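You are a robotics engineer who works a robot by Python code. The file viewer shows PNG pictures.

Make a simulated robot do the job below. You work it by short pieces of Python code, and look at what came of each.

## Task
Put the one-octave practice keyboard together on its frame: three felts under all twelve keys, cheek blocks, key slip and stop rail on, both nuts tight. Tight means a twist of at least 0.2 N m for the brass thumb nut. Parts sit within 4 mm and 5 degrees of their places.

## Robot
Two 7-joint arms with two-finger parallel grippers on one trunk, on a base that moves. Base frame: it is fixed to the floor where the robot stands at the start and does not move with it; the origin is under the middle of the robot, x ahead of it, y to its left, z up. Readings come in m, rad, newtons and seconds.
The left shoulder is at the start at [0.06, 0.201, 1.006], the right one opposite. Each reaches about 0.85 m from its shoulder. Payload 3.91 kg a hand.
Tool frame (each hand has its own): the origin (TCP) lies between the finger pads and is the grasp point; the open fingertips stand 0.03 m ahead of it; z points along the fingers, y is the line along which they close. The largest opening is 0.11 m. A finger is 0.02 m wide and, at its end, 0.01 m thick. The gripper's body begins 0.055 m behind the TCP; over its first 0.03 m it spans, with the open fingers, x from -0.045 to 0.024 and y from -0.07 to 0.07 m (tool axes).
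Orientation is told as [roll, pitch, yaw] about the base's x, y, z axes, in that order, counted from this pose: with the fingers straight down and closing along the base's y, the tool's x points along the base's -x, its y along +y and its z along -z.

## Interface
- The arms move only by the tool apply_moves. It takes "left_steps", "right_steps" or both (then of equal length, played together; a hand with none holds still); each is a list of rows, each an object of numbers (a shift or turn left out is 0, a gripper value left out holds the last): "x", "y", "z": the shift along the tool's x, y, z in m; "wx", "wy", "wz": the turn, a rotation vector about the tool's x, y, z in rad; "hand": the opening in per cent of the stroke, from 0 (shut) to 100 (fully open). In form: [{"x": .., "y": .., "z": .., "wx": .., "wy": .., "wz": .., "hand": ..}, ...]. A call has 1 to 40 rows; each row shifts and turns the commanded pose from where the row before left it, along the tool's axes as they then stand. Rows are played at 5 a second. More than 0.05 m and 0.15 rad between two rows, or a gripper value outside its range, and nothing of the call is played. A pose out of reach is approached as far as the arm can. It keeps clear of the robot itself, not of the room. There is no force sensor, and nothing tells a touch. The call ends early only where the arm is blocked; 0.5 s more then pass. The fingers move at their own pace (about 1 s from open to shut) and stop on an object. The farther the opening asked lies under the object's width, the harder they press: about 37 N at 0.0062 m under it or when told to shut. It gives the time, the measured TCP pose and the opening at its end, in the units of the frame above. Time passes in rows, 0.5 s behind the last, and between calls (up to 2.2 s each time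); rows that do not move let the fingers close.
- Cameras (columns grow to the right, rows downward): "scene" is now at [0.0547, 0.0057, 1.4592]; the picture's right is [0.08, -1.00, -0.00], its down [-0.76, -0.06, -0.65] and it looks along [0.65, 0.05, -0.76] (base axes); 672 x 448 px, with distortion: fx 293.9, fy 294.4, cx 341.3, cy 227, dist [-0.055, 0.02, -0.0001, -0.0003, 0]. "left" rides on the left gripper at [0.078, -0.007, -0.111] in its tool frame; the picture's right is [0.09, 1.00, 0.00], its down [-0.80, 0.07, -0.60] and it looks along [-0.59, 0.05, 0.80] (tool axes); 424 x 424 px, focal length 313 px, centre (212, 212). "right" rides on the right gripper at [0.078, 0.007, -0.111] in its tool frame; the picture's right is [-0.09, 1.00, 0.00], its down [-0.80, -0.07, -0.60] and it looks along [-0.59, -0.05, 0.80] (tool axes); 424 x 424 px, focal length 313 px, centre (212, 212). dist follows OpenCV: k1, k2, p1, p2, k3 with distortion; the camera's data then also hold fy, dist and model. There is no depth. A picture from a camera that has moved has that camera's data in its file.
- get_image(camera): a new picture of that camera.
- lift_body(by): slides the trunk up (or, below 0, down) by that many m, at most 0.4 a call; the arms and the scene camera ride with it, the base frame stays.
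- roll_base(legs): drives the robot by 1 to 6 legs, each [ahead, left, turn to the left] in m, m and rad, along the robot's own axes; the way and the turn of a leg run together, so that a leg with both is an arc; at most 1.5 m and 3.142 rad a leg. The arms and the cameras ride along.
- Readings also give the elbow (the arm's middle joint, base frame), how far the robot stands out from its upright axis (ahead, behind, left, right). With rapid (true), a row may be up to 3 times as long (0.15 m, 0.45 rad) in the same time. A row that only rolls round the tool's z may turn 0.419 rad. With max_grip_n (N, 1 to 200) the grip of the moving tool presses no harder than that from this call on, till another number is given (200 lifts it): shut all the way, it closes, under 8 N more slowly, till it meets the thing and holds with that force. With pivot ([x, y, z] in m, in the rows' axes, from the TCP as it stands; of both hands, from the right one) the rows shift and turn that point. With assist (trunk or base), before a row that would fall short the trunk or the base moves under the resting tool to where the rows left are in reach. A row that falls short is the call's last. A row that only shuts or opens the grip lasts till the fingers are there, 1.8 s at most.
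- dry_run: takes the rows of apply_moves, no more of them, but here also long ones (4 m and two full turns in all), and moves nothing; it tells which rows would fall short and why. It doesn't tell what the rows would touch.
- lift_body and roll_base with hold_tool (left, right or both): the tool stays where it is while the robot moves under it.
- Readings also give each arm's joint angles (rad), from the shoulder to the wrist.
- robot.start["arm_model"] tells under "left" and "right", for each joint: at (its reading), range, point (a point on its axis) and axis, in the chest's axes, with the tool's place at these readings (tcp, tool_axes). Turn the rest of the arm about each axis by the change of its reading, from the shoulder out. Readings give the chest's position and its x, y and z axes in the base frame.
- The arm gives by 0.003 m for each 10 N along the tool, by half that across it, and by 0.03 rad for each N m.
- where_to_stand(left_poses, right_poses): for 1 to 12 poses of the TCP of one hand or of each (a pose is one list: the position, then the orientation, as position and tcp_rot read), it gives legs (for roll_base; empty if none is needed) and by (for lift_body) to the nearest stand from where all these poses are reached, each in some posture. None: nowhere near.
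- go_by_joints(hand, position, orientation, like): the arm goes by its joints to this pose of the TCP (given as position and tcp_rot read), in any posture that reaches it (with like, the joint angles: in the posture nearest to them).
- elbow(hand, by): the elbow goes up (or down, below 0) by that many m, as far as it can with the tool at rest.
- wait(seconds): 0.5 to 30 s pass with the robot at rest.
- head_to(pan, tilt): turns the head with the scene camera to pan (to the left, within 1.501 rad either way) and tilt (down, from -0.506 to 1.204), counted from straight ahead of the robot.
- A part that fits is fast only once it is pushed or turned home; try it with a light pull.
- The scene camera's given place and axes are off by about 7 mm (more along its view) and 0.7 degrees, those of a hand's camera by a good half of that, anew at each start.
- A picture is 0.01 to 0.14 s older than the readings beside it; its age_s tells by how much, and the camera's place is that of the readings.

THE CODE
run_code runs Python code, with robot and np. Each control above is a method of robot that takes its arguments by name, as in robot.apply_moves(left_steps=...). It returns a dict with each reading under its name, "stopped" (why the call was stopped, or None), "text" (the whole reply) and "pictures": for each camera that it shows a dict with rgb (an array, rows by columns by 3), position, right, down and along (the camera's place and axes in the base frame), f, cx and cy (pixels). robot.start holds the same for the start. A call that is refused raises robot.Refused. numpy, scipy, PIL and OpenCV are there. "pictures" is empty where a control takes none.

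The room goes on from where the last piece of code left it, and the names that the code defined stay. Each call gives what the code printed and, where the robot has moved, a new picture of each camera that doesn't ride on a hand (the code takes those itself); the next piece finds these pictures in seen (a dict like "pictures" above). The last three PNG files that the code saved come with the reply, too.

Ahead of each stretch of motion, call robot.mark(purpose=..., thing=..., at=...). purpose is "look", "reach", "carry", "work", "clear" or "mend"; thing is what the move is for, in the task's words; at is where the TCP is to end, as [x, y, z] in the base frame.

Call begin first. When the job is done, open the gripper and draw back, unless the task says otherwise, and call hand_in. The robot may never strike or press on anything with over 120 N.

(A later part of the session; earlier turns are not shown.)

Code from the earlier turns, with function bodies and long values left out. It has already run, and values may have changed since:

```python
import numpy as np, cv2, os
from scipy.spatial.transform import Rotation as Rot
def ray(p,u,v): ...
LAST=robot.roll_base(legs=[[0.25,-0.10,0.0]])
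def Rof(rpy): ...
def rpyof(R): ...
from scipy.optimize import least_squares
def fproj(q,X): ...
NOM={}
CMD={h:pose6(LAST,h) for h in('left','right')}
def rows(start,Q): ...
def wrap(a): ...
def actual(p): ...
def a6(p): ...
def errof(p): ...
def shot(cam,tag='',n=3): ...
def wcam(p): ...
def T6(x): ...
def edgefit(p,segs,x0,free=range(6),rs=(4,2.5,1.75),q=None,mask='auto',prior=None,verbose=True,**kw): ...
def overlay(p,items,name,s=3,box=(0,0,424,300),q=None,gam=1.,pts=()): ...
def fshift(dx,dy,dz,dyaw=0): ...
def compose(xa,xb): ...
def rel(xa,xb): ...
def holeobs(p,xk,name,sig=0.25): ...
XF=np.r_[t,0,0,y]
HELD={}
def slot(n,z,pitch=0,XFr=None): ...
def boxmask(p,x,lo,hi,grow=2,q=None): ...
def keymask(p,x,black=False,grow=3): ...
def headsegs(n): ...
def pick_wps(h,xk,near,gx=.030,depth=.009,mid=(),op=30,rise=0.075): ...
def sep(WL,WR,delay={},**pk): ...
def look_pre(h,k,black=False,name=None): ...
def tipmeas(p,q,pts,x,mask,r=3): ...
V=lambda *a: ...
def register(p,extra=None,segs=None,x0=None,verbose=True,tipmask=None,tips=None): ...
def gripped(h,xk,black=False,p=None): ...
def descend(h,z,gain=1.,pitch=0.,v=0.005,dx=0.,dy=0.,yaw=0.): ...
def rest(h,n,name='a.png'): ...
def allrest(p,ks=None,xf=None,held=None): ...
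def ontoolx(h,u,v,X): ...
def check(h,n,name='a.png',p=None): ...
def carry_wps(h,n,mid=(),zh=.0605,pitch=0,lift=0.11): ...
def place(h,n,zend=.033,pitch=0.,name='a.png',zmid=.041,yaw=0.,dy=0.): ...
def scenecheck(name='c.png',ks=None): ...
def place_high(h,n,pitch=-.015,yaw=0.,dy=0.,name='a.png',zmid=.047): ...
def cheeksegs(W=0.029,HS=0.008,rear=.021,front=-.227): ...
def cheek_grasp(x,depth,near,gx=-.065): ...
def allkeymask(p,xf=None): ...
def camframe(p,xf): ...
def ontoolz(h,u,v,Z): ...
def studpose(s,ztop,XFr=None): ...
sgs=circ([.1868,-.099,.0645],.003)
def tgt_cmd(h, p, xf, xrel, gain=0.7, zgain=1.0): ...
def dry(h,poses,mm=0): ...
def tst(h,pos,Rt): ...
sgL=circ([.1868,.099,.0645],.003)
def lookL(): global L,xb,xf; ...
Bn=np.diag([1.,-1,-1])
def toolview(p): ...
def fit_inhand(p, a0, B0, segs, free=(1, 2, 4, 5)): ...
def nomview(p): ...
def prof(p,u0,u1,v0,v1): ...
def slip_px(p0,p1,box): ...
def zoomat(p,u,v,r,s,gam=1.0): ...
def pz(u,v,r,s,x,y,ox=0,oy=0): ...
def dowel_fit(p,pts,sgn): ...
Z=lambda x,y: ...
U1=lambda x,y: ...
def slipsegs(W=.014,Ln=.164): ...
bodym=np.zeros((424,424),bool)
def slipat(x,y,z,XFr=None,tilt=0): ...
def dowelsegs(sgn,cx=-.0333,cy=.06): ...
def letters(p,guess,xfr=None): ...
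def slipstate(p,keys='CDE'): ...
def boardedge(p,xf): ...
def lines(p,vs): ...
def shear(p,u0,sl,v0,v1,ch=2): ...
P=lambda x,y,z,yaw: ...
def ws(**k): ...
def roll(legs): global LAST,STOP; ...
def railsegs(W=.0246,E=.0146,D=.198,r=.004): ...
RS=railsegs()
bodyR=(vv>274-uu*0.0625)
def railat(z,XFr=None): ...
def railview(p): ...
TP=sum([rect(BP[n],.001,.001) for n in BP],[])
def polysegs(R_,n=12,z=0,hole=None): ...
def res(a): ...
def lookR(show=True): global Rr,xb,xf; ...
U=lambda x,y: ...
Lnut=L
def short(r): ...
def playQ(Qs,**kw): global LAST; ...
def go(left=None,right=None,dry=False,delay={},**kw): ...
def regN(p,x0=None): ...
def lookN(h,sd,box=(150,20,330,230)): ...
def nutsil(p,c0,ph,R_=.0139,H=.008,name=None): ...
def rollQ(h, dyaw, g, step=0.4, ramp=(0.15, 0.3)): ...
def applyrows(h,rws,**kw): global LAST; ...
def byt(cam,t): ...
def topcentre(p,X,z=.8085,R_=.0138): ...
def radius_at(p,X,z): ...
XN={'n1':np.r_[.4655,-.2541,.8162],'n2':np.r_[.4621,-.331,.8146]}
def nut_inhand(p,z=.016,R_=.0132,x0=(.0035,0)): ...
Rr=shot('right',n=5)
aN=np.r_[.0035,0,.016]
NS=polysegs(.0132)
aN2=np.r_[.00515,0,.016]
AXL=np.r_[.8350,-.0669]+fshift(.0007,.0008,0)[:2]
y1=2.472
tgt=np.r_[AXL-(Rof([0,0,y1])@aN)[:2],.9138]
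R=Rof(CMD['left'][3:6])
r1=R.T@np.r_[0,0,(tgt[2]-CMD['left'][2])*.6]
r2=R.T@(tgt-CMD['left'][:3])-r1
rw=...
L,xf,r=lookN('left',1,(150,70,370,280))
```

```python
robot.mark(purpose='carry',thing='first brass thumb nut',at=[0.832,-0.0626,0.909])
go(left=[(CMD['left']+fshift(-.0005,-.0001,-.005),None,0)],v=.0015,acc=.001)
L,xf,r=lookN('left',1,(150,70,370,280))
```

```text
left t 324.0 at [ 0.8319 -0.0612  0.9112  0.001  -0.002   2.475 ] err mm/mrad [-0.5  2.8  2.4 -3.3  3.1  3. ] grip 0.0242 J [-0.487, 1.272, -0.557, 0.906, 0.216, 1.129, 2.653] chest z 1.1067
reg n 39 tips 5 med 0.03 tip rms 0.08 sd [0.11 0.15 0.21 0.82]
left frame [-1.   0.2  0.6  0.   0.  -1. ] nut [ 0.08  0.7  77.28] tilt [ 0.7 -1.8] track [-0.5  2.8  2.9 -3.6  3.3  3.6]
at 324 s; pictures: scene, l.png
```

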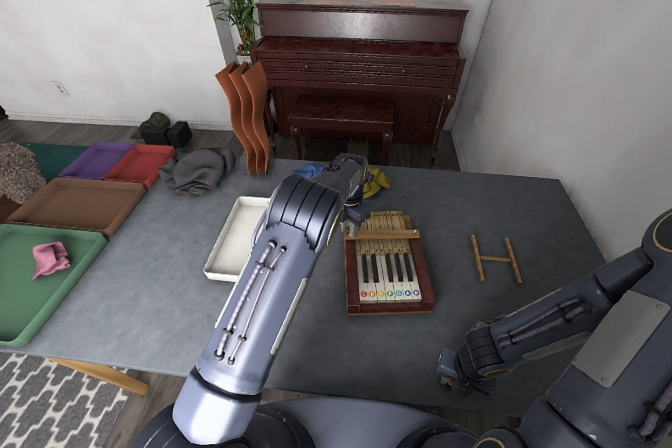

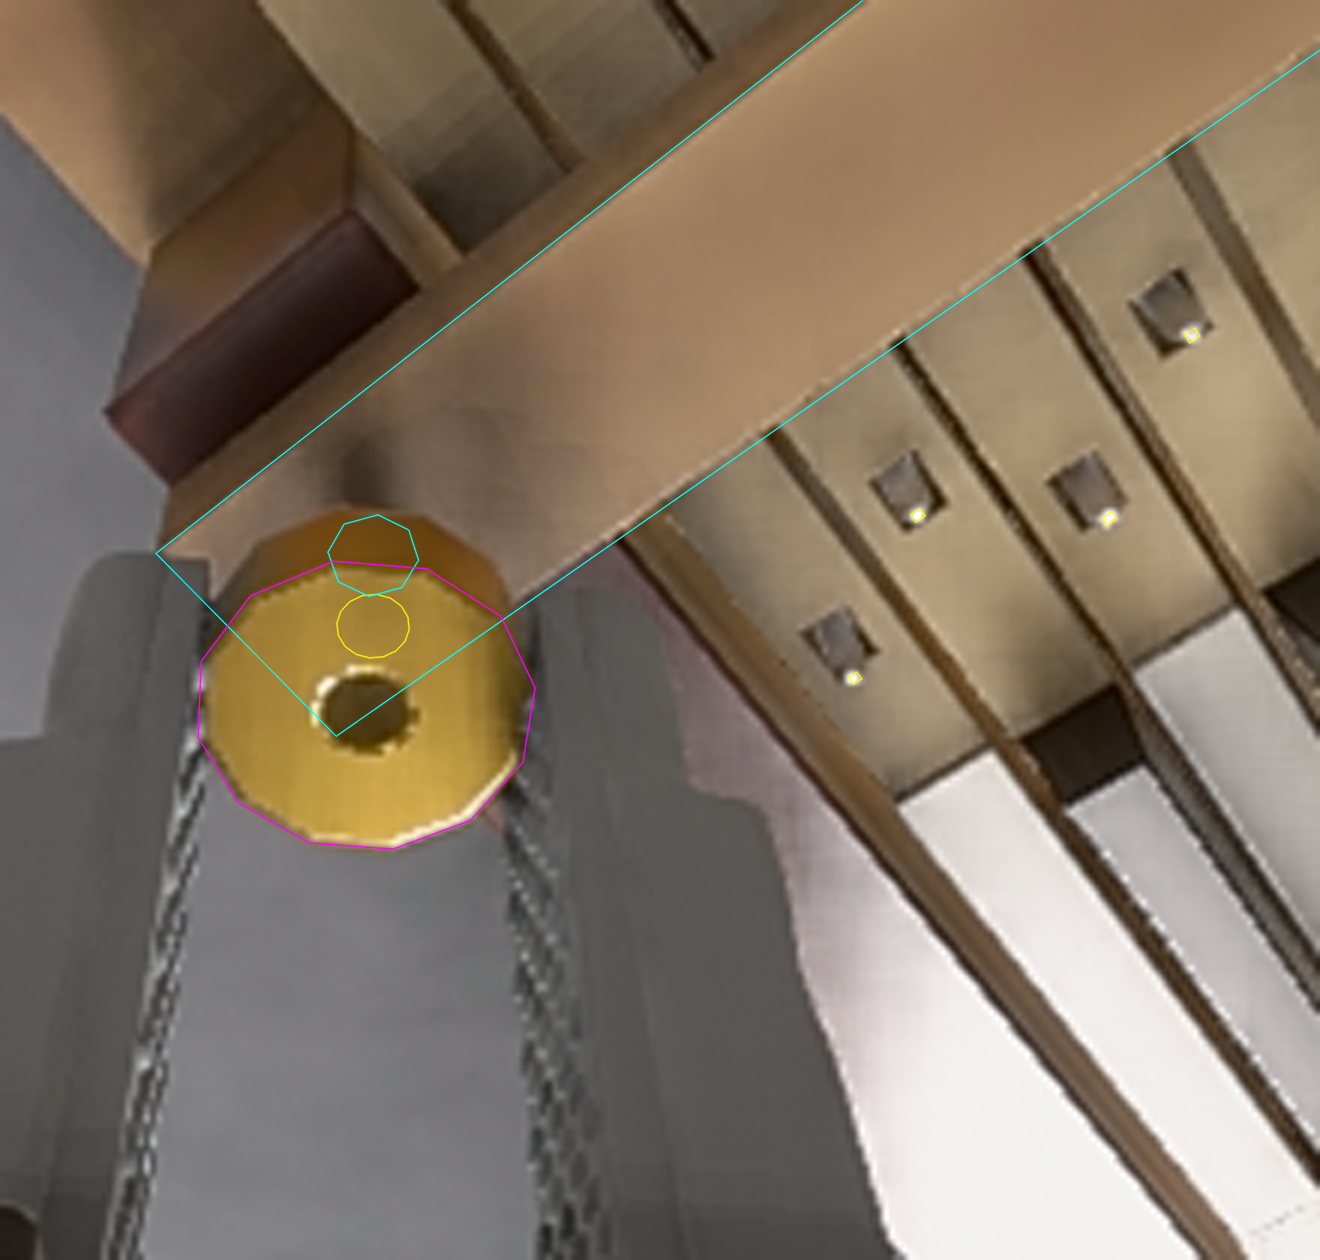

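```python
p,xf,r=lookN('left',1)
from PIL import Image
Image.fromarray(p['rgb'].astype(np.uint8)).resize((848,848),Image.BICUBIC).save('lfull.png')
ps=shot('scene'); Image.fromarray(ps['rgb'].astype(np.uint8)).resize((1344,896),Image.BICUBIC).save('sc.png')
print(LAST['text'])
```

```text
reg n 39 tips 5 med 0.03 tip rms 0.08 sd [0.11 0.15 0.21 0.82]
left frame [-1.   0.2  0.6  0.   0.  -1. ] nut [ 0.08  0.7  77.28] tilt [ 0.7 -1.8] track [-0.5  2.8  2.9 -3.6  3.3  3.6]
t: 324.0
left_position: [0.8319, -0.0612, 0.9112]
left_tcp_rot: [0.001, -0.002, 2.475]
left_grip_width: 0.0242
left_joint angles: [-0.487, 1.272, -0.557, 0.906, 0.216, 1.129, 2.653]
left_elbow: [0.5499, -0.0107, 1.2529]
right_position: [0.4572, -0.3292, 0.8304]
right_tcp_rot: [-0.001, -0.004, 2.784]
right_grip_width: 0.0244
right_joint angles: [0.353, 0.726, 0.124, 2.508, -1.958, 0.454, -1.073]
right_elbow: [0.4763, -0.464, 1.3173]
left joints allow a turn about the tool's z of: [6.109, -0.524]
trunk travel left (down, up): [-0.55, 0.04]
robot x, y, heading: [0.2078, -0.1011, -0.005]
stands out: [0.717, 0.287, 0.295, 0.433]
chest position: [0.2086, -0.1032, 1.1067]
chest axes: [[1.0, -0.0027, -0.0021], [0.0027, 1.0, 0.001], [0.0021, -0.001, 1.0]]
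head pan, tilt: [0.08, 0.86]
at 324 s; pictures: l.png, lfull.png, sc.png
```

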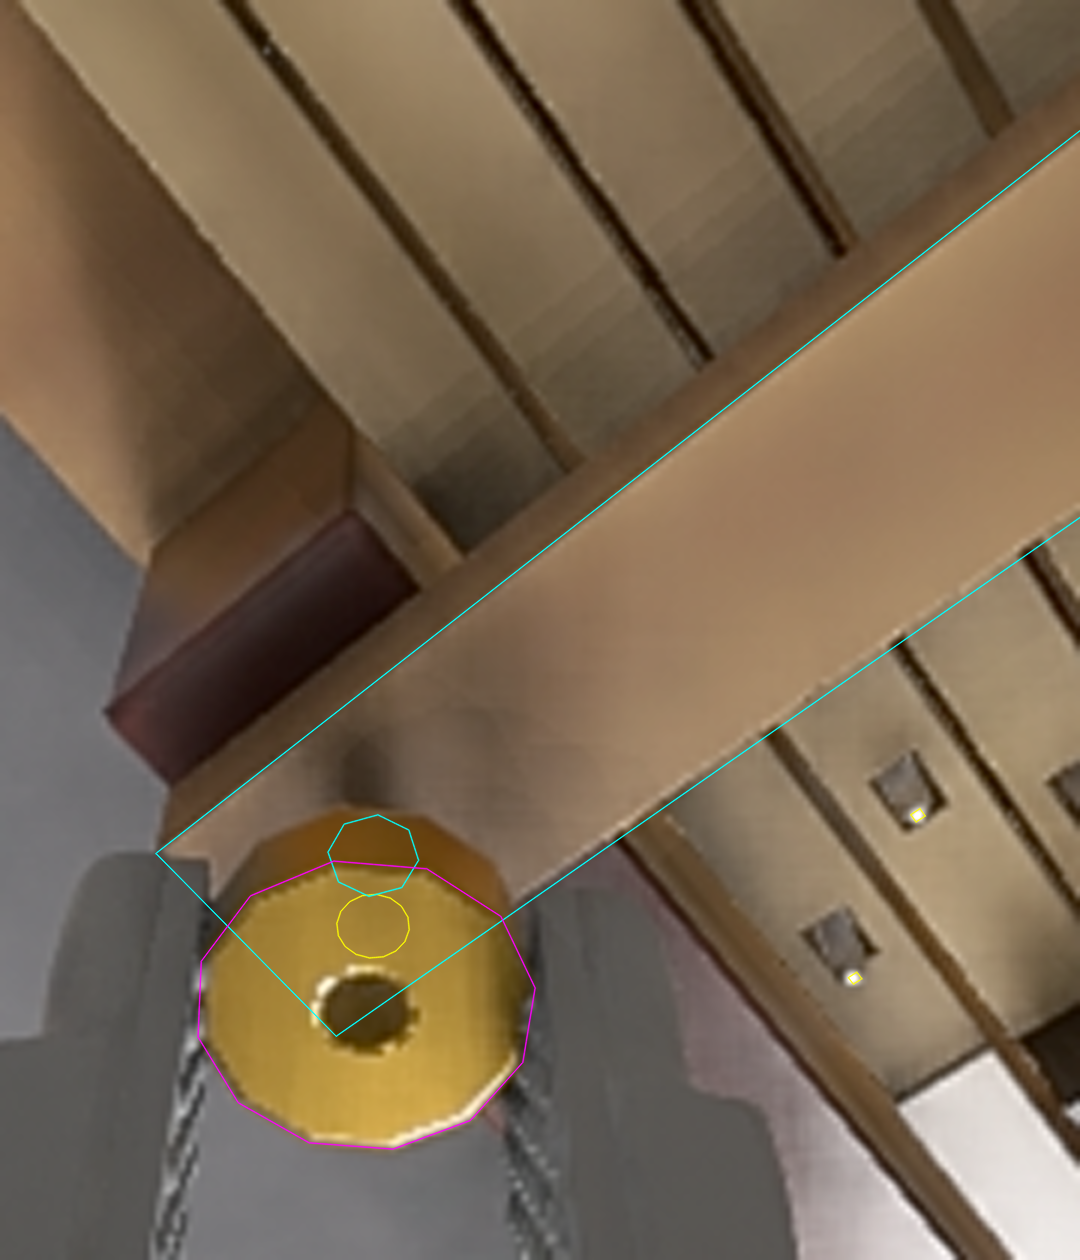

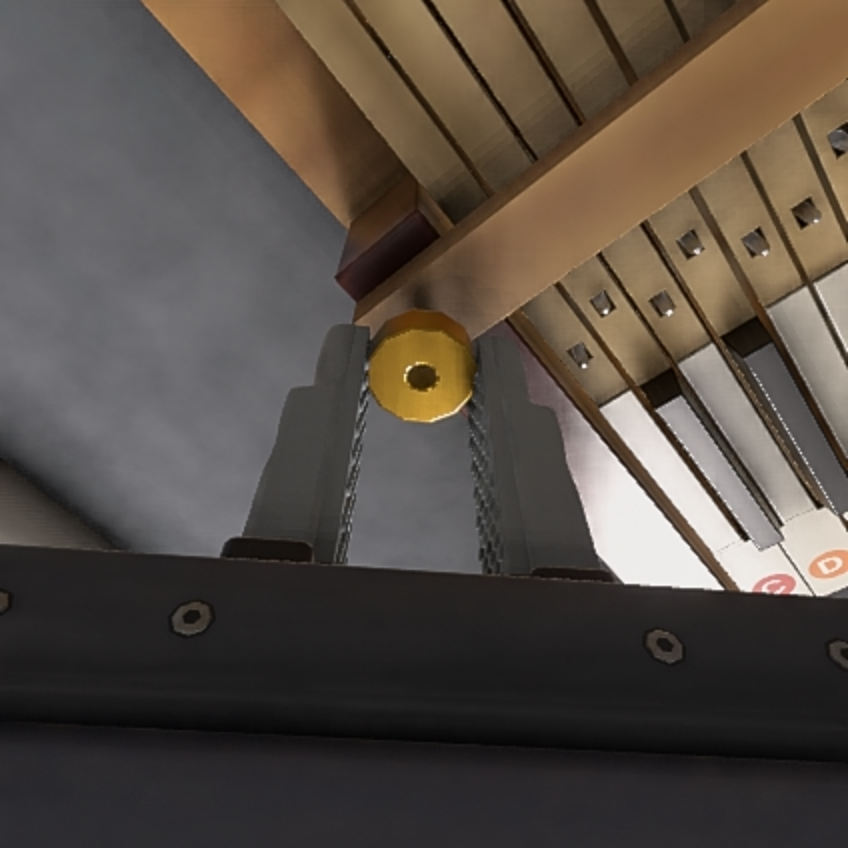

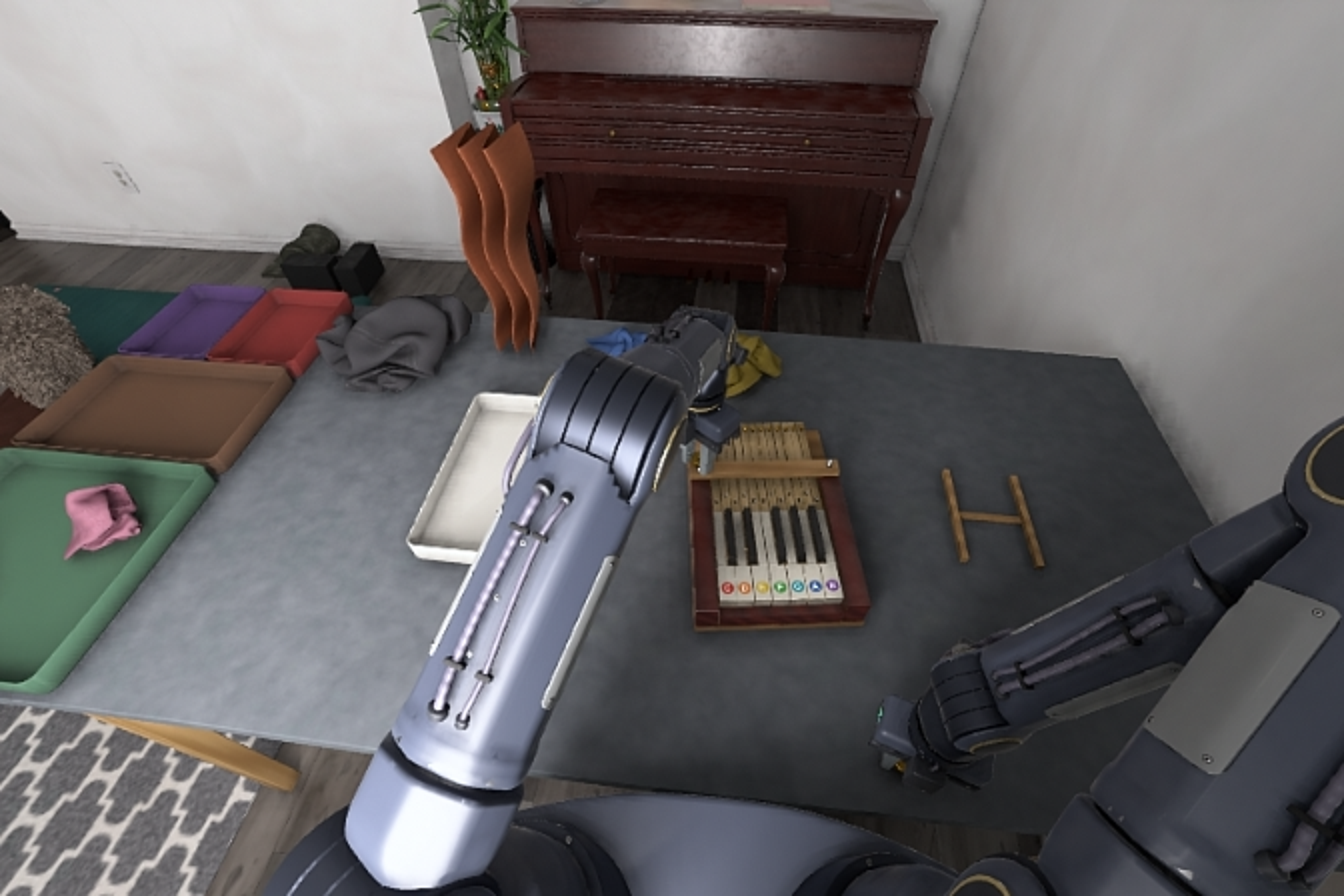

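```python
def axis_of(h,a): return (CMD[h][:3]+Rof(CMD[h][3:6])@a)
def orbitQ(h,a,yaw1,g,dxyz=(0,0,0),dz=0,step=.14,ramp=(.06,.11)):
    # turn about the nut's axis; dxyz is blended in over the first rows, dz over the entire stroke
    y0=CMD[h][5]; dy=yaw1-y0; n=1
    while True:
        st=np.full(n,step)
        for i,r_ in enumerate(ramp):
            if i<n: st[i]=min(st[i],r_); st[n-1-i]=min(st[n-1-i],r_)
        if st.sum()>=abs(dy): break
        n+=1
    s=np.cumsum(st)/st.sum(); c0=axis_of(h,a); Q=[]
    for i,si in enumerate(s):
        rp=np.r_[CMD[h][3:5],y0+dy*si]; c=c0+np.array(dxyz)*min(1,(i+1)/3)+[0,0,dz*si]
        Q.append(np.r_[c-Rof(rp)@a,rp,g])
    return np.array(Q)
print(axis_of('left',aN))
Q=orbitQ('left',aN,1.69,0,dxyz=(0,-.0006,0)); print(Q.round(4))
```

```text
[ 0.835  -0.0662  0.8928]
[[ 0.8325 -0.0641  0.9088  0.0043 -0.0051  2.4199  0.    ]
 [ 0.8327 -0.064   0.9088  0.0043 -0.0051  2.3243  0.    ]
 [ 0.833  -0.064   0.9088  0.0043 -0.0051  2.2026  0.    ]
 [ 0.8334 -0.0638  0.9088  0.0043 -0.0051  2.081   0.    ]
 [ 0.8338 -0.0636  0.9088  0.0043 -0.0051  1.9594  0.    ]
 [ 0.8342 -0.0635  0.9088  0.0043 -0.0051  1.8377  0.    ]
 [ 0.8345 -0.0634  0.9088  0.0043 -0.0051  1.7421  0.    ]
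 [ 0.8347 -0.0634  0.9088  0.0043 -0.0051  1.69    0.    ]]
at 324 s; pictures: none, as the robot has not moved
```

```python
def orbitQ(h,a,yaw1,g,dxyz=(0,0,0),dz=0,step=.14,ramp=(.06,.11),lin=(0,0,0)):
    y0=CMD[h][5]; dy=yaw1-y0; n=1
    while True:
        st=np.full(n,step)
        for i,r_ in enumerate(ramp):
            if i<n: st[i]=min(st[i],r_); st[n-1-i]=min(st[n-1-i],r_)
        if st.sum()>=abs(dy): break
        n+=1
    s=np.cumsum(st)/st.sum(); c0=axis_of(h,a); Q=[]; R_0=Rof(CMD[h][3:6])
    for i,si in enumerate(s):
        R=R_0@Rot.from_rotvec([0,0,-dy*si]).as_matrix(); e=rpyof(R); yw=y0+dy*si; rp=np.r_[e[0],e[1],yw+wrap(e[2]-yw)]
        c=c0+np.array(dxyz)*min(1,(i+1)/3)+[0,0,dz*si]+np.array(lin)*si
        Q.append(np.r_[c-R@a,rp,g])
    return np.array(Q)
Q=orbitQ('left',aN,1.69,0,dxyz=(0,-.0006,0)); print(Q[-1].round(4))
robot.mark(purpose='work',thing='brass thumb nut',at=[float(v) for v in Q[-1][:3]])
playQ({'left':Q})
p,xf,r=lookN('left',1)
```

```text
[ 0.8347 -0.0633  0.9088  0.0066 -0.0006  1.69    0.    ]
left t 325.9 at [ 0.833  -0.0603  0.9094  0.006  -0.002   1.698 ] err mm/mrad [-1.7  3.   0.6 -0.6 -1.4  8. ] grip 0.0242 J [-0.426, 1.253, -0.412, 0.892, 0.061, 1.126, 1.943] chest z 1.1066
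reg n 45 tips 3 med 0.31 tip rms 0.35 sd [0.11 0.17 0.34 1.14]
left frame [-2.8  1.3 -1.3  0.   0.  -6.6] nut [ 0.88  0.01 77.  ] tilt [ 4.8 -1. ] track [-0.8  3.   0.7 -1.9 -0.4  7.9]
at 326 s; pictures: scene, l.png
```

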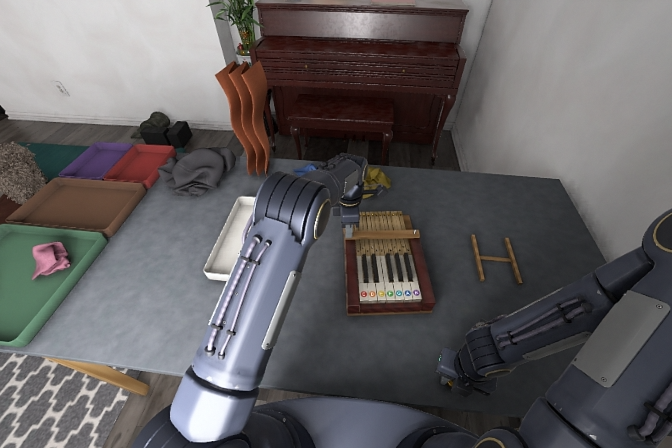

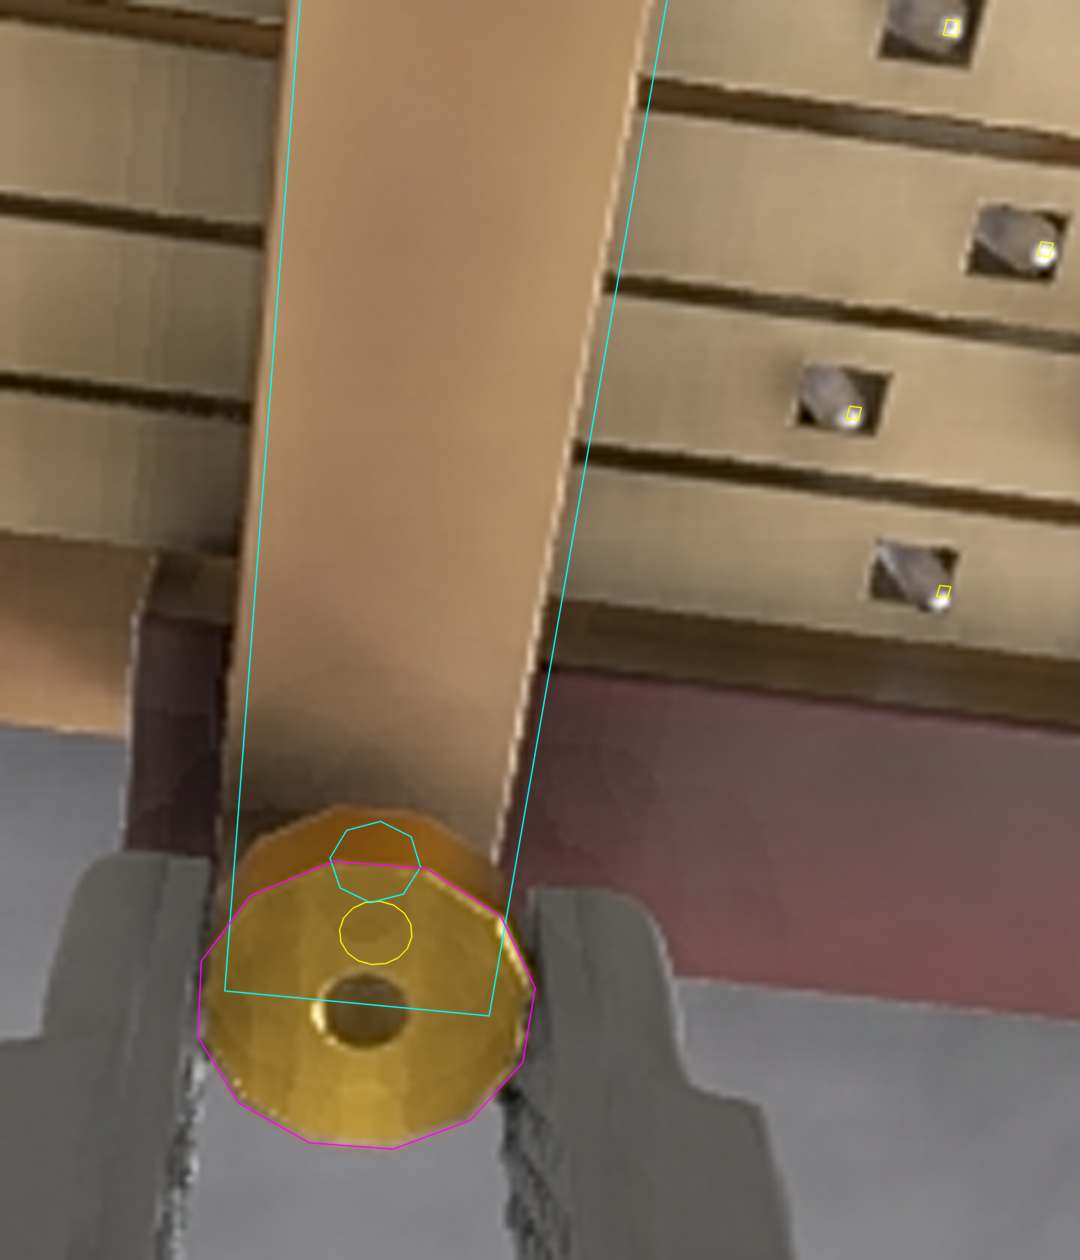

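```python
Q=orbitQ('left',aN,-0.4,0,dxyz=(0,0,-.0018),dz=-.0005)
robot.mark(purpose='work',thing='brass thumb nut',at=[float(v) for v in Q[-1][:3]])
playQ({'left':Q})
p=shot('left',n=5); t,R=actual(p); print('axis',(t+R@aN).round(4),'track',(errof(p)*1000).round(1))
try:
    p,xf,r=lookN('left',1)
except Exception as e: print(e)
print(nut_inhand(p))
```

```text
left t 329.7 at [ 0.839  -0.0646  0.9084 -0.007  -0.005  -0.397 ] err mm/mrad [  0.7   3.5   1.9  -4.2 -11.1   3. ] grip 0.0242 J [-0.276, 1.237, -0.033, 0.862, -0.328, 1.15, 0.017] chest z 1.1067
axis [ 0.8361 -0.0641  0.8914] track [ 1.   2.8  1.  -4.9 -9.5  2. ]
reg n 2 tips 7 med 0.49 tip rms 0.2 sd [0.07 0.17 0.24 1.08]
left frame [-0.4  0.9  0.4  0.   0.  -4.2] nut [ 0.52 -0.31 73.23] tilt [-7.7 -3.4] track [ 1.   2.8  1.  -4.9 -9.5  2. ]
(array([ 0.0034, -0.0001,  0.016 ]), np.float64(0.07776223487232173), np.float64(0.142535657601624))
at 330 s; pictures: scene, l.png
```

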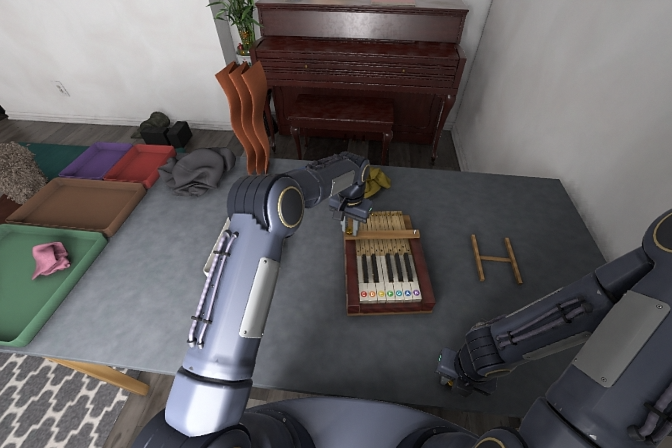

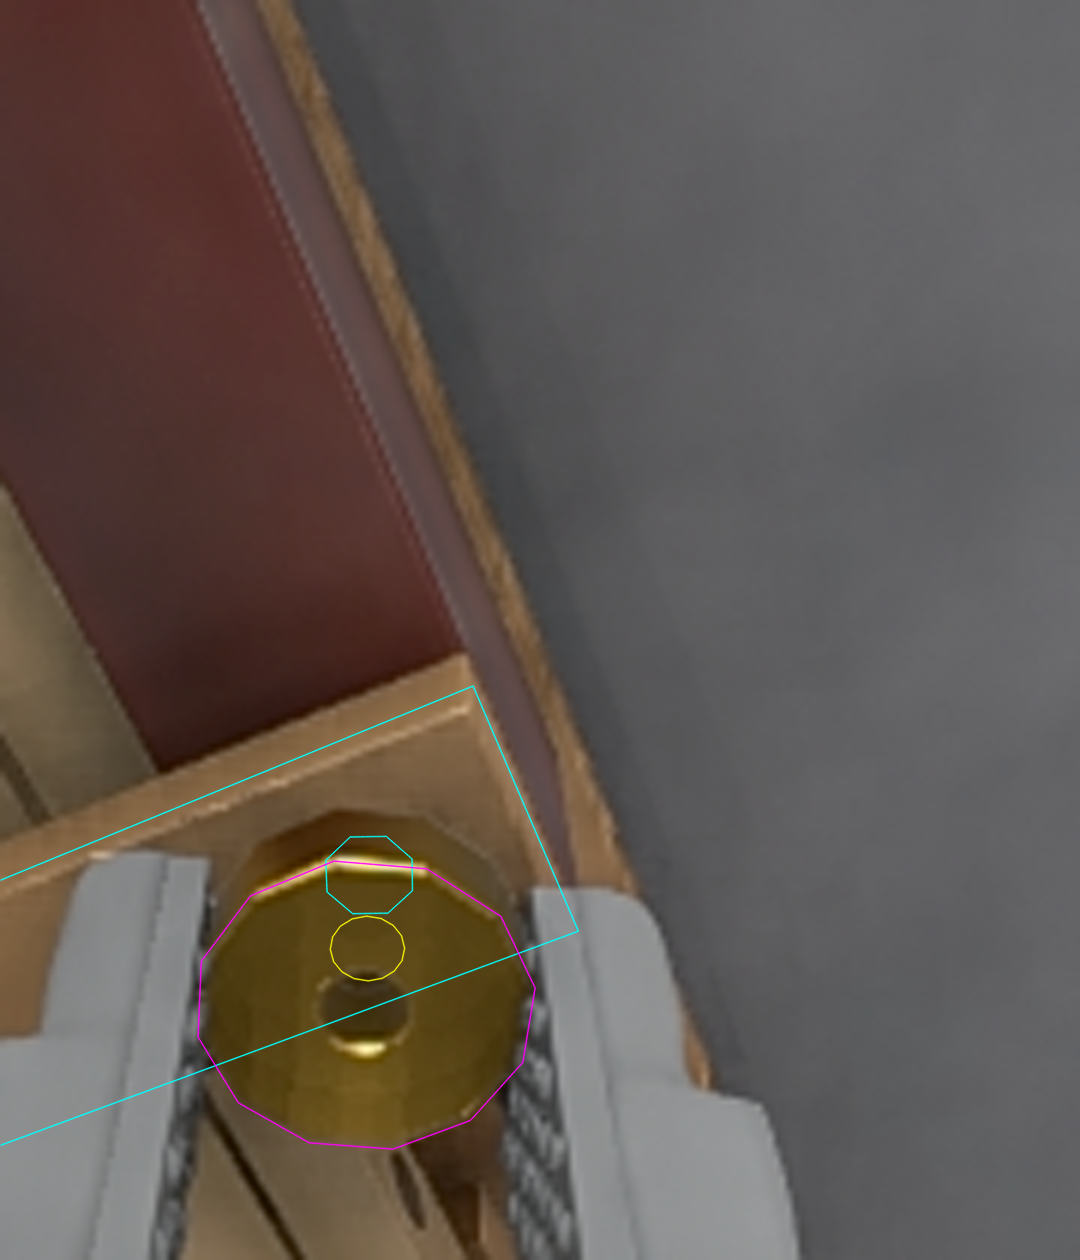

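```python
Q=orbitQ('left',aN,-3.3,0,dxyz=(0,0,-.001),dz=-.001)
print(robot.dry_run(left_steps=rows(CMD['left'],Q))['text'])
robot.mark(purpose='work',thing='brass thumb nut',at=[float(v) for v in Q[-1][:3]])
playQ({'left':Q})
p=shot('left',n=5); t,R=actual(p); print('axis',(t+R@aN).round(4),'track',(errof(p)*1000).round(1))
try:
    p,xf,r=lookN('left',1)
except Exception as e: print(e)
print(nut_inhand(p)); print(LAST['text'])
```

```text
every row is in reach
left t 334.5 at [ 0.8305 -0.0639  0.9077  0.005   0.      2.991 ] err mm/mrad [-1.2  2.3  3.2  3.7  6.6  7.8] grip 0.0242 J [-0.084, 1.248, 0.433, 0.92, -0.799, 1.234, -2.677] chest z 1.1058
axis [ 0.8337 -0.0639  0.8914] track [-1.4  2.9  2.9  3.5  8.   8.1]
reg n 24 tips 5 med 0.16 tip rms 0.25 sd [0.13 0.26 0.21 1.18]
left frame [-2.8 -0.1  0.5  0.   0.  -2.2] nut [ 0.92  0.5  73.01] tilt [4.8 1.5] track [-1.4  2.9  2.9  3.5  8.   8.1]
(array([ 0.0033, -0.0001,  0.016 ]), np.float64(0.5522819605934408), np.float64(0.11248074074653226))
t: 334.5
left_position: [0.8305, -0.0639, 0.9077]
left_tcp_rot: [0.005, 0.0, 2.991]
left_grip_width: 0.0242
left_joint angles: [-0.084, 1.248, 0.433, 0.92, -0.799, 1.234, -2.677]
left_elbow: [0.5844, 0.1083, 1.2167]
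right_position: [0.4588, -0.3284, 0.8332]
right_tcp_rot: [-0.001, -0.004, 2.784]
right_grip_width: 0.0244
right_joint angles: [0.349, 0.719, 0.124, 2.51, -1.951, 0.452, -1.077]
right_elbow: [0.4727, -0.4634, 1.3184]
left joints allow a turn about the tool's z of: [0.349, -6.283]
trunk travel left (down, up): [-0.55, 0.04]
robot x, y, heading: [0.2078, -0.1011, -0.005]
stands out: [0.725, 0.287, 0.292, 0.432]
chest position: [0.2108, -0.103, 1.1058]
chest axes: [[1.0, -0.0026, -0.0026], [0.0026, 1.0, 0.0007], [0.0026, -0.0007, 1.0]]
head pan, tilt: [0.08, 0.86]
at 335 s; pictures: scene, l.png
```

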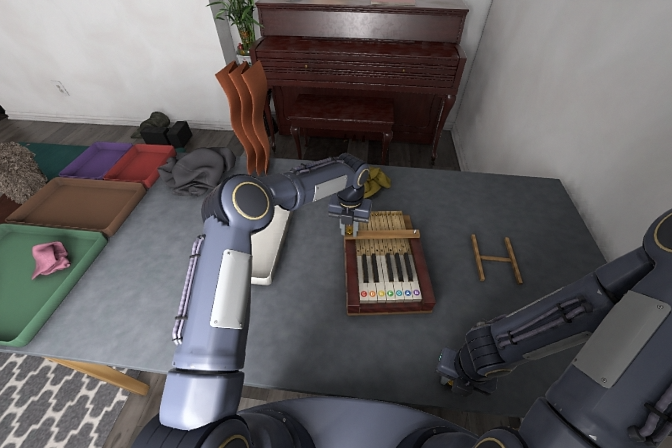

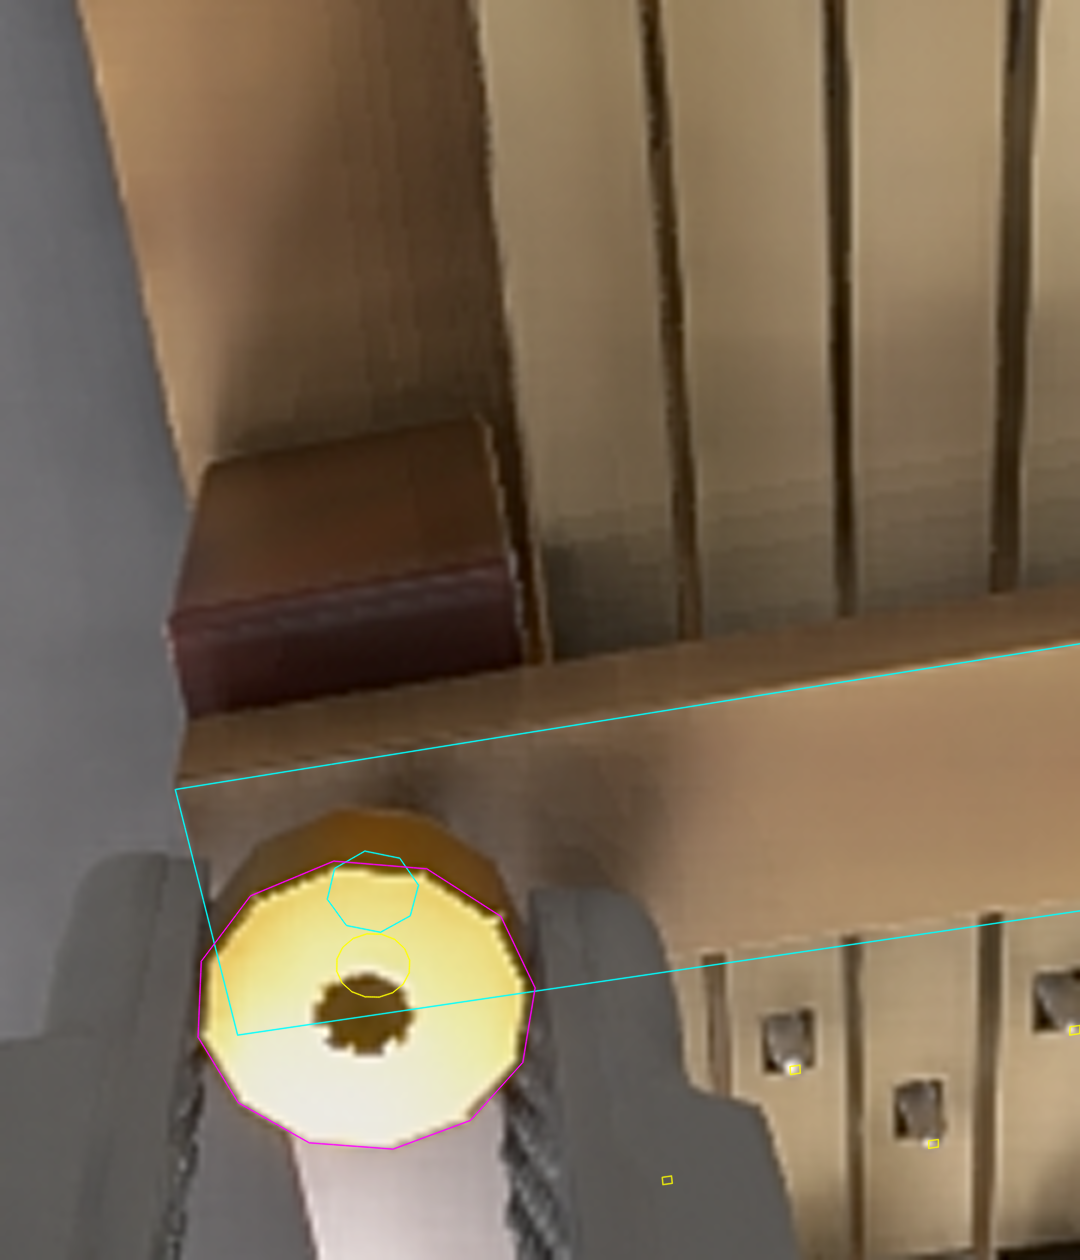

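```python
h='left'
c=CMD[h].copy()
robot.mark(purpose='work',thing='brass thumb nut',at=[0.8350,-0.0640,0.9095])
R_=Rof(c[3:6])
up=R_.T@np.array([0,0,.0022])
sh=R_.T@np.array([0.8357-c[0],-0.0668-c[1],.002])
rw=[dict(x=float(up[0]),y=float(up[1]),z=float(up[2]),hand=0.),dict(hand=36/1.1),dict(x=float(sh[0]),y=float(sh[1]),z=float(sh[2]),wz=-.12,hand=36/1.1)]+rollQ(h,11*np.pi/6-.12,36,step=.41,ramp=(.25,))
print(len(rw))
applyrows(h,rw)
p=shot(h,n=5); t,R=actual(p); print('tcp',t.round(4),'track',(errof(p)*1000).round(1), 'cmd',CMD[h].round(4))
xf=regN(p); print('frame',((xf-XF)*1000).round(1),'tcp rel',((rel(xf,a6(p))-[.1868,.099,0,0,0,0])*1000).round(1))
zt=rel(xf,a6(p))[2]-.073
print(zt,nut_inhand(p,z=zt,x0=(0,0)))
overlay(p,[(sgL+sgs+TP,xf),(RS,railat(.052,xf)),(NS,compose(xf,np.r_[.1868,.099,.073,0,0,0]))],'l.png',s=6,box=(130,20,310,230),gam=.8)
```

```text
18
left t 338.9 at [ 0.8354 -0.0638  0.9096  0.006   0.001   2.467 ] err mm/mrad [-0.3  3.   0.9  1.6  6.   7.4] grip 0.0362 J [-0.473, 1.274, -0.525, 0.883, 0.187, 1.136, 2.66] chest z 1.1054
tcp [ 0.8352 -0.0635  0.9106] track [-0.5  3.3  1.9  1.5  6.7  6.7] cmd [ 0.8357 -0.0668  0.9087  0.0044 -0.005   2.4596]
reg n 42 tips 5 med 0.05 tip rms 0.19 sd [0.13 0.16 0.22 0.86]
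frame [-0.7  0.4  0.9  0.   0.  -1.6] tcp rel [   0.4    0.4   91.8    5.9    1.6 2355.1]
0.01884215706517918 (array([0.0021, 0.0001, 0.0188]), np.float64(0.4812389456102046), np.float64(0.13771907367020836))
at 339 s; pictures: scene, l.png
```

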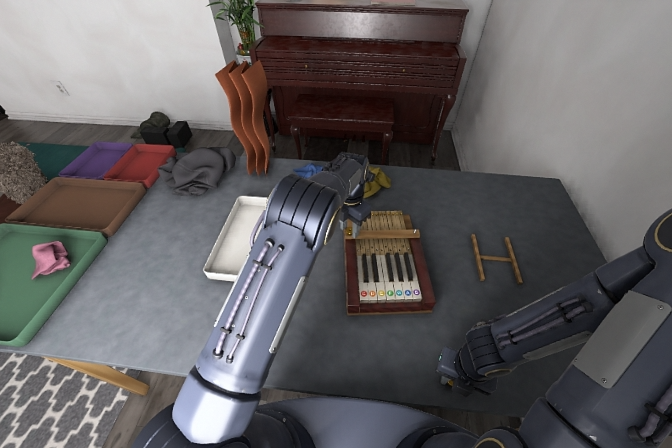

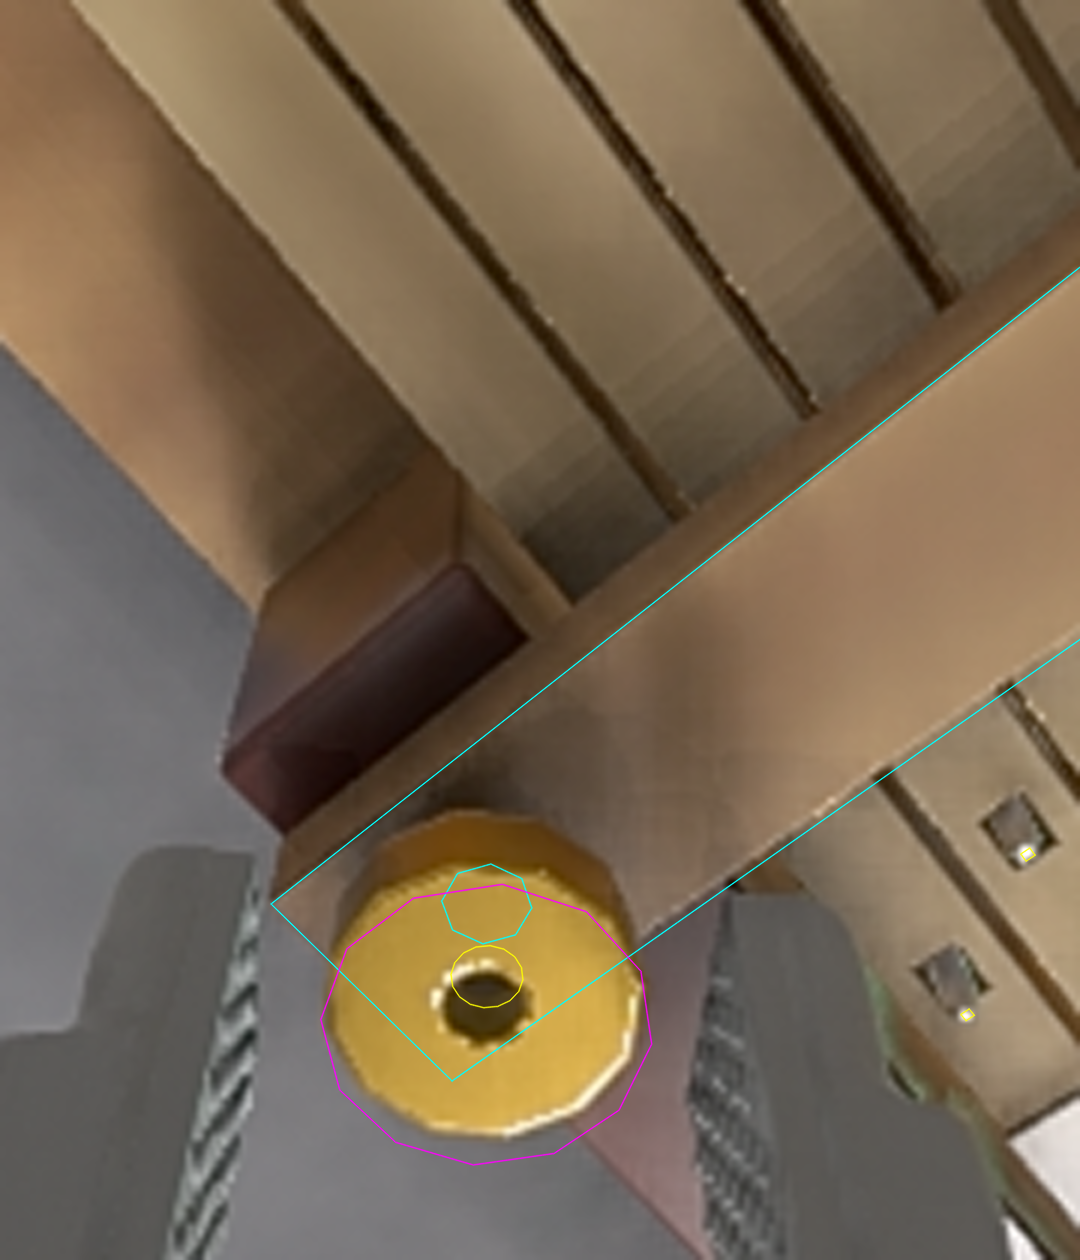

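```python
pN2=p
im=Image.fromarray(np.clip(255*(p['rgb']/255.)**.8,0,255).astype(np.uint8)).crop((165,135,255,225)).resize((1080,1080),Image.BICUBIC); im.save('z.png')
```

```text
at 339 s; pictures: z.png
```

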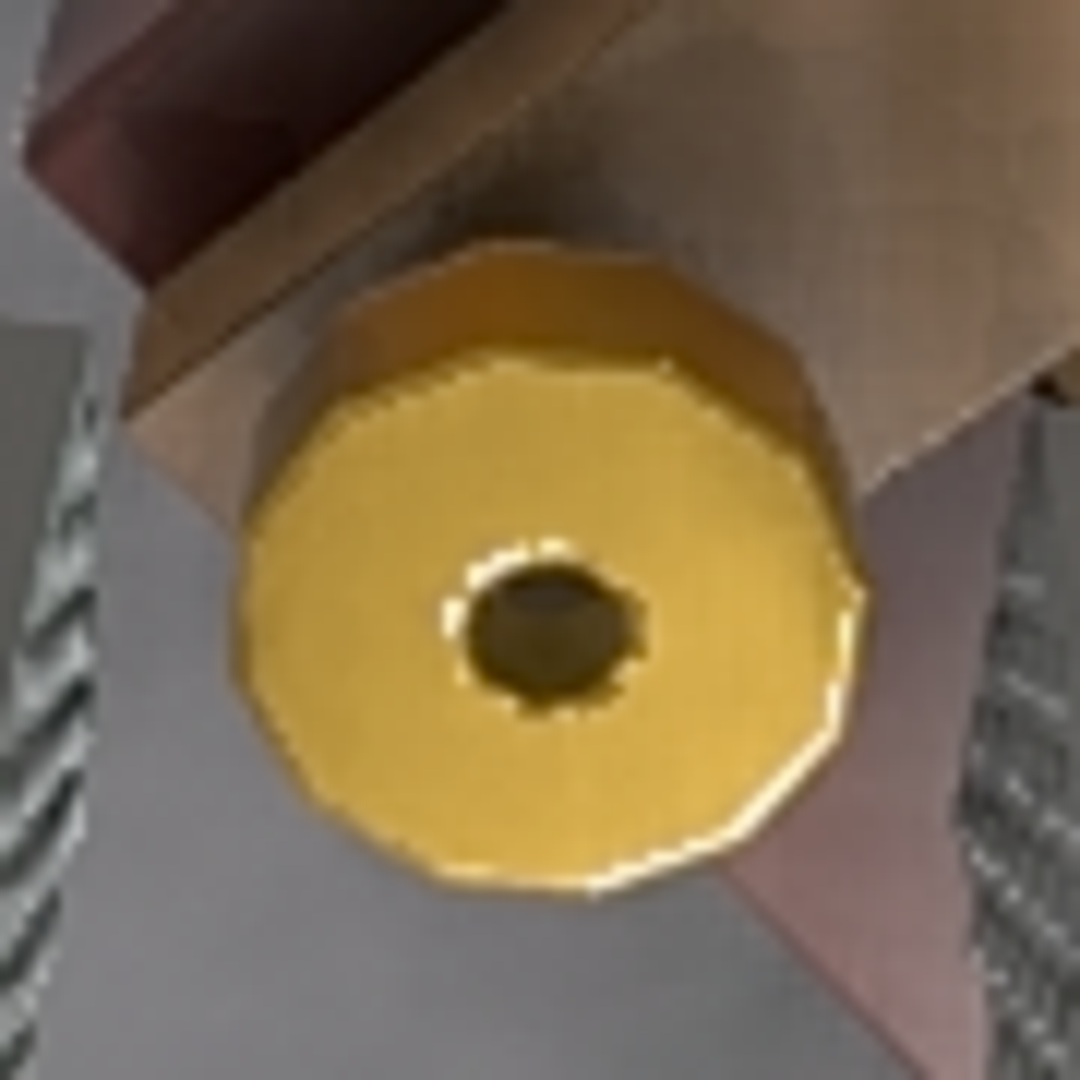

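```python
def zrow(h,d,g,wz=0.):
    v_=Rof(CMD[h][3:6]).T@np.array(d,float); return dict(x=float(v_[0]),y=float(v_[1]),z=float(v_[2]),wz=float(wz),hand=float(g/1.1))
def nut_on_axis(p,xf,sd,zs=np.arange(.064,.079,.001)):
    # nut's in-hand place along the line of sight, and its height if it is on the stud's axis
    tr=rel(xf,a6(p)); best=None
    for z0 in (.016,.020,.024):
        try: a_,ph,cst=nut_inhand(p,z=z0,R_=.0132,x0=(NUTX0-.59*(z0-.020),0))
        except Exception: continue
        if best is None or cst<best[2]: best=(a_,ph,cst)
    a_,ph,cst=best; t,R=actual(p); c=NOM[p['cam']][0]
    o=t+R@c; d=R@(a_-c); s=compose(xf,np.r_[.1868,sd*.099,0,0,0,0])[:3]
    k=((s-o)[:2]@d[:2])/(d[:2]@d[:2]); P_=o+k*d
    return dict(ztop=round((P_[2]-s[2])*1000,1),miss=((P_-s)[:2]*1000).round(1),inhand=(R.T@(P_-t)*1000).round(1),phase=round(float((ph+np.pi/12)%(np.pi/6)-np.pi/12),3),cost=round(float(cst),3))
NUTX0=.0012
print(nut_on_axis(pN2,xf,1))
h='left'
robot.mark(purpose='work',thing='brass thumb nut',at=[0.8350,-0.0640,0.9060])
rw=[zrow(h,(0,0,-.0025),36,.05),dict(hand=0.),dict(z=.0015,hand=0.)]+rollQ(h,-11*np.pi/6,0,step=.41,ramp=(.15,.3))
applyrows(h,rw,max_grip_n=15)
p=shot(h,n=5); t,R=actual(p); print('tcp',t.round(4),'track',(errof(p)*1000).round(1), 'cmd',CMD[h].round(4))
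xf=regN(p); print('frame',((xf-XF)*1000).round(1),'tcp rel',((rel(xf,a6(p))-[.1868,.099,0,0,0,0])*1000).round(1))
d_=nut_on_axis(p,xf,1); print(d_)
overlay(p,[(sgL+sgs+TP,xf),(RS,railat(.052,xf)),(NS,compose(xf,np.r_[.1868,.099,d_['ztop']/1000,0,0,0]))],'l.png',s=6,box=(130,20,310,230),gam=.8)
```

```text
{'ztop': np.float64(69.6), 'miss': array([0.1, 0.2]), 'inhand': array([-0.1,  0.3, 22.2]), 'phase': -0.039, 'cost': 0.097}
left t 344.2 at [ 0.834  -0.0644  0.9061  0.003  -0.005   2.938 ] err mm/mrad [-1.7  2.4  1.4  1.4  1.5  4.8] grip 0.0246 J [-0.091, 1.267, 0.435, 0.88, -0.798, 1.257, -2.745] chest z 1.1055
tcp [ 0.834  -0.0648  0.9057] track [-1.7  2.   1.   1.4  1.8  4.1] cmd [ 0.8357 -0.0668  0.9047  0.0016 -0.0065 -3.35  ]
reg n 26 tips 5 med 0.38 tip rms 0.25 sd [0.17 0.26 0.25 1.22]
frame [-4.5 -0.1 -1.8  0.   0.  -5.4] tcp rel [   2.5    0.    89.7    3.    -4.6 2829.9]
{'ztop': np.float64(66.6), 'miss': array([0.1, 0.6]), 'inhand': array([-2.3,  0.1, 23.1]), 'phase': 0.015, 'cost': 0.048}
at 344 s; pictures: scene, l.png
```

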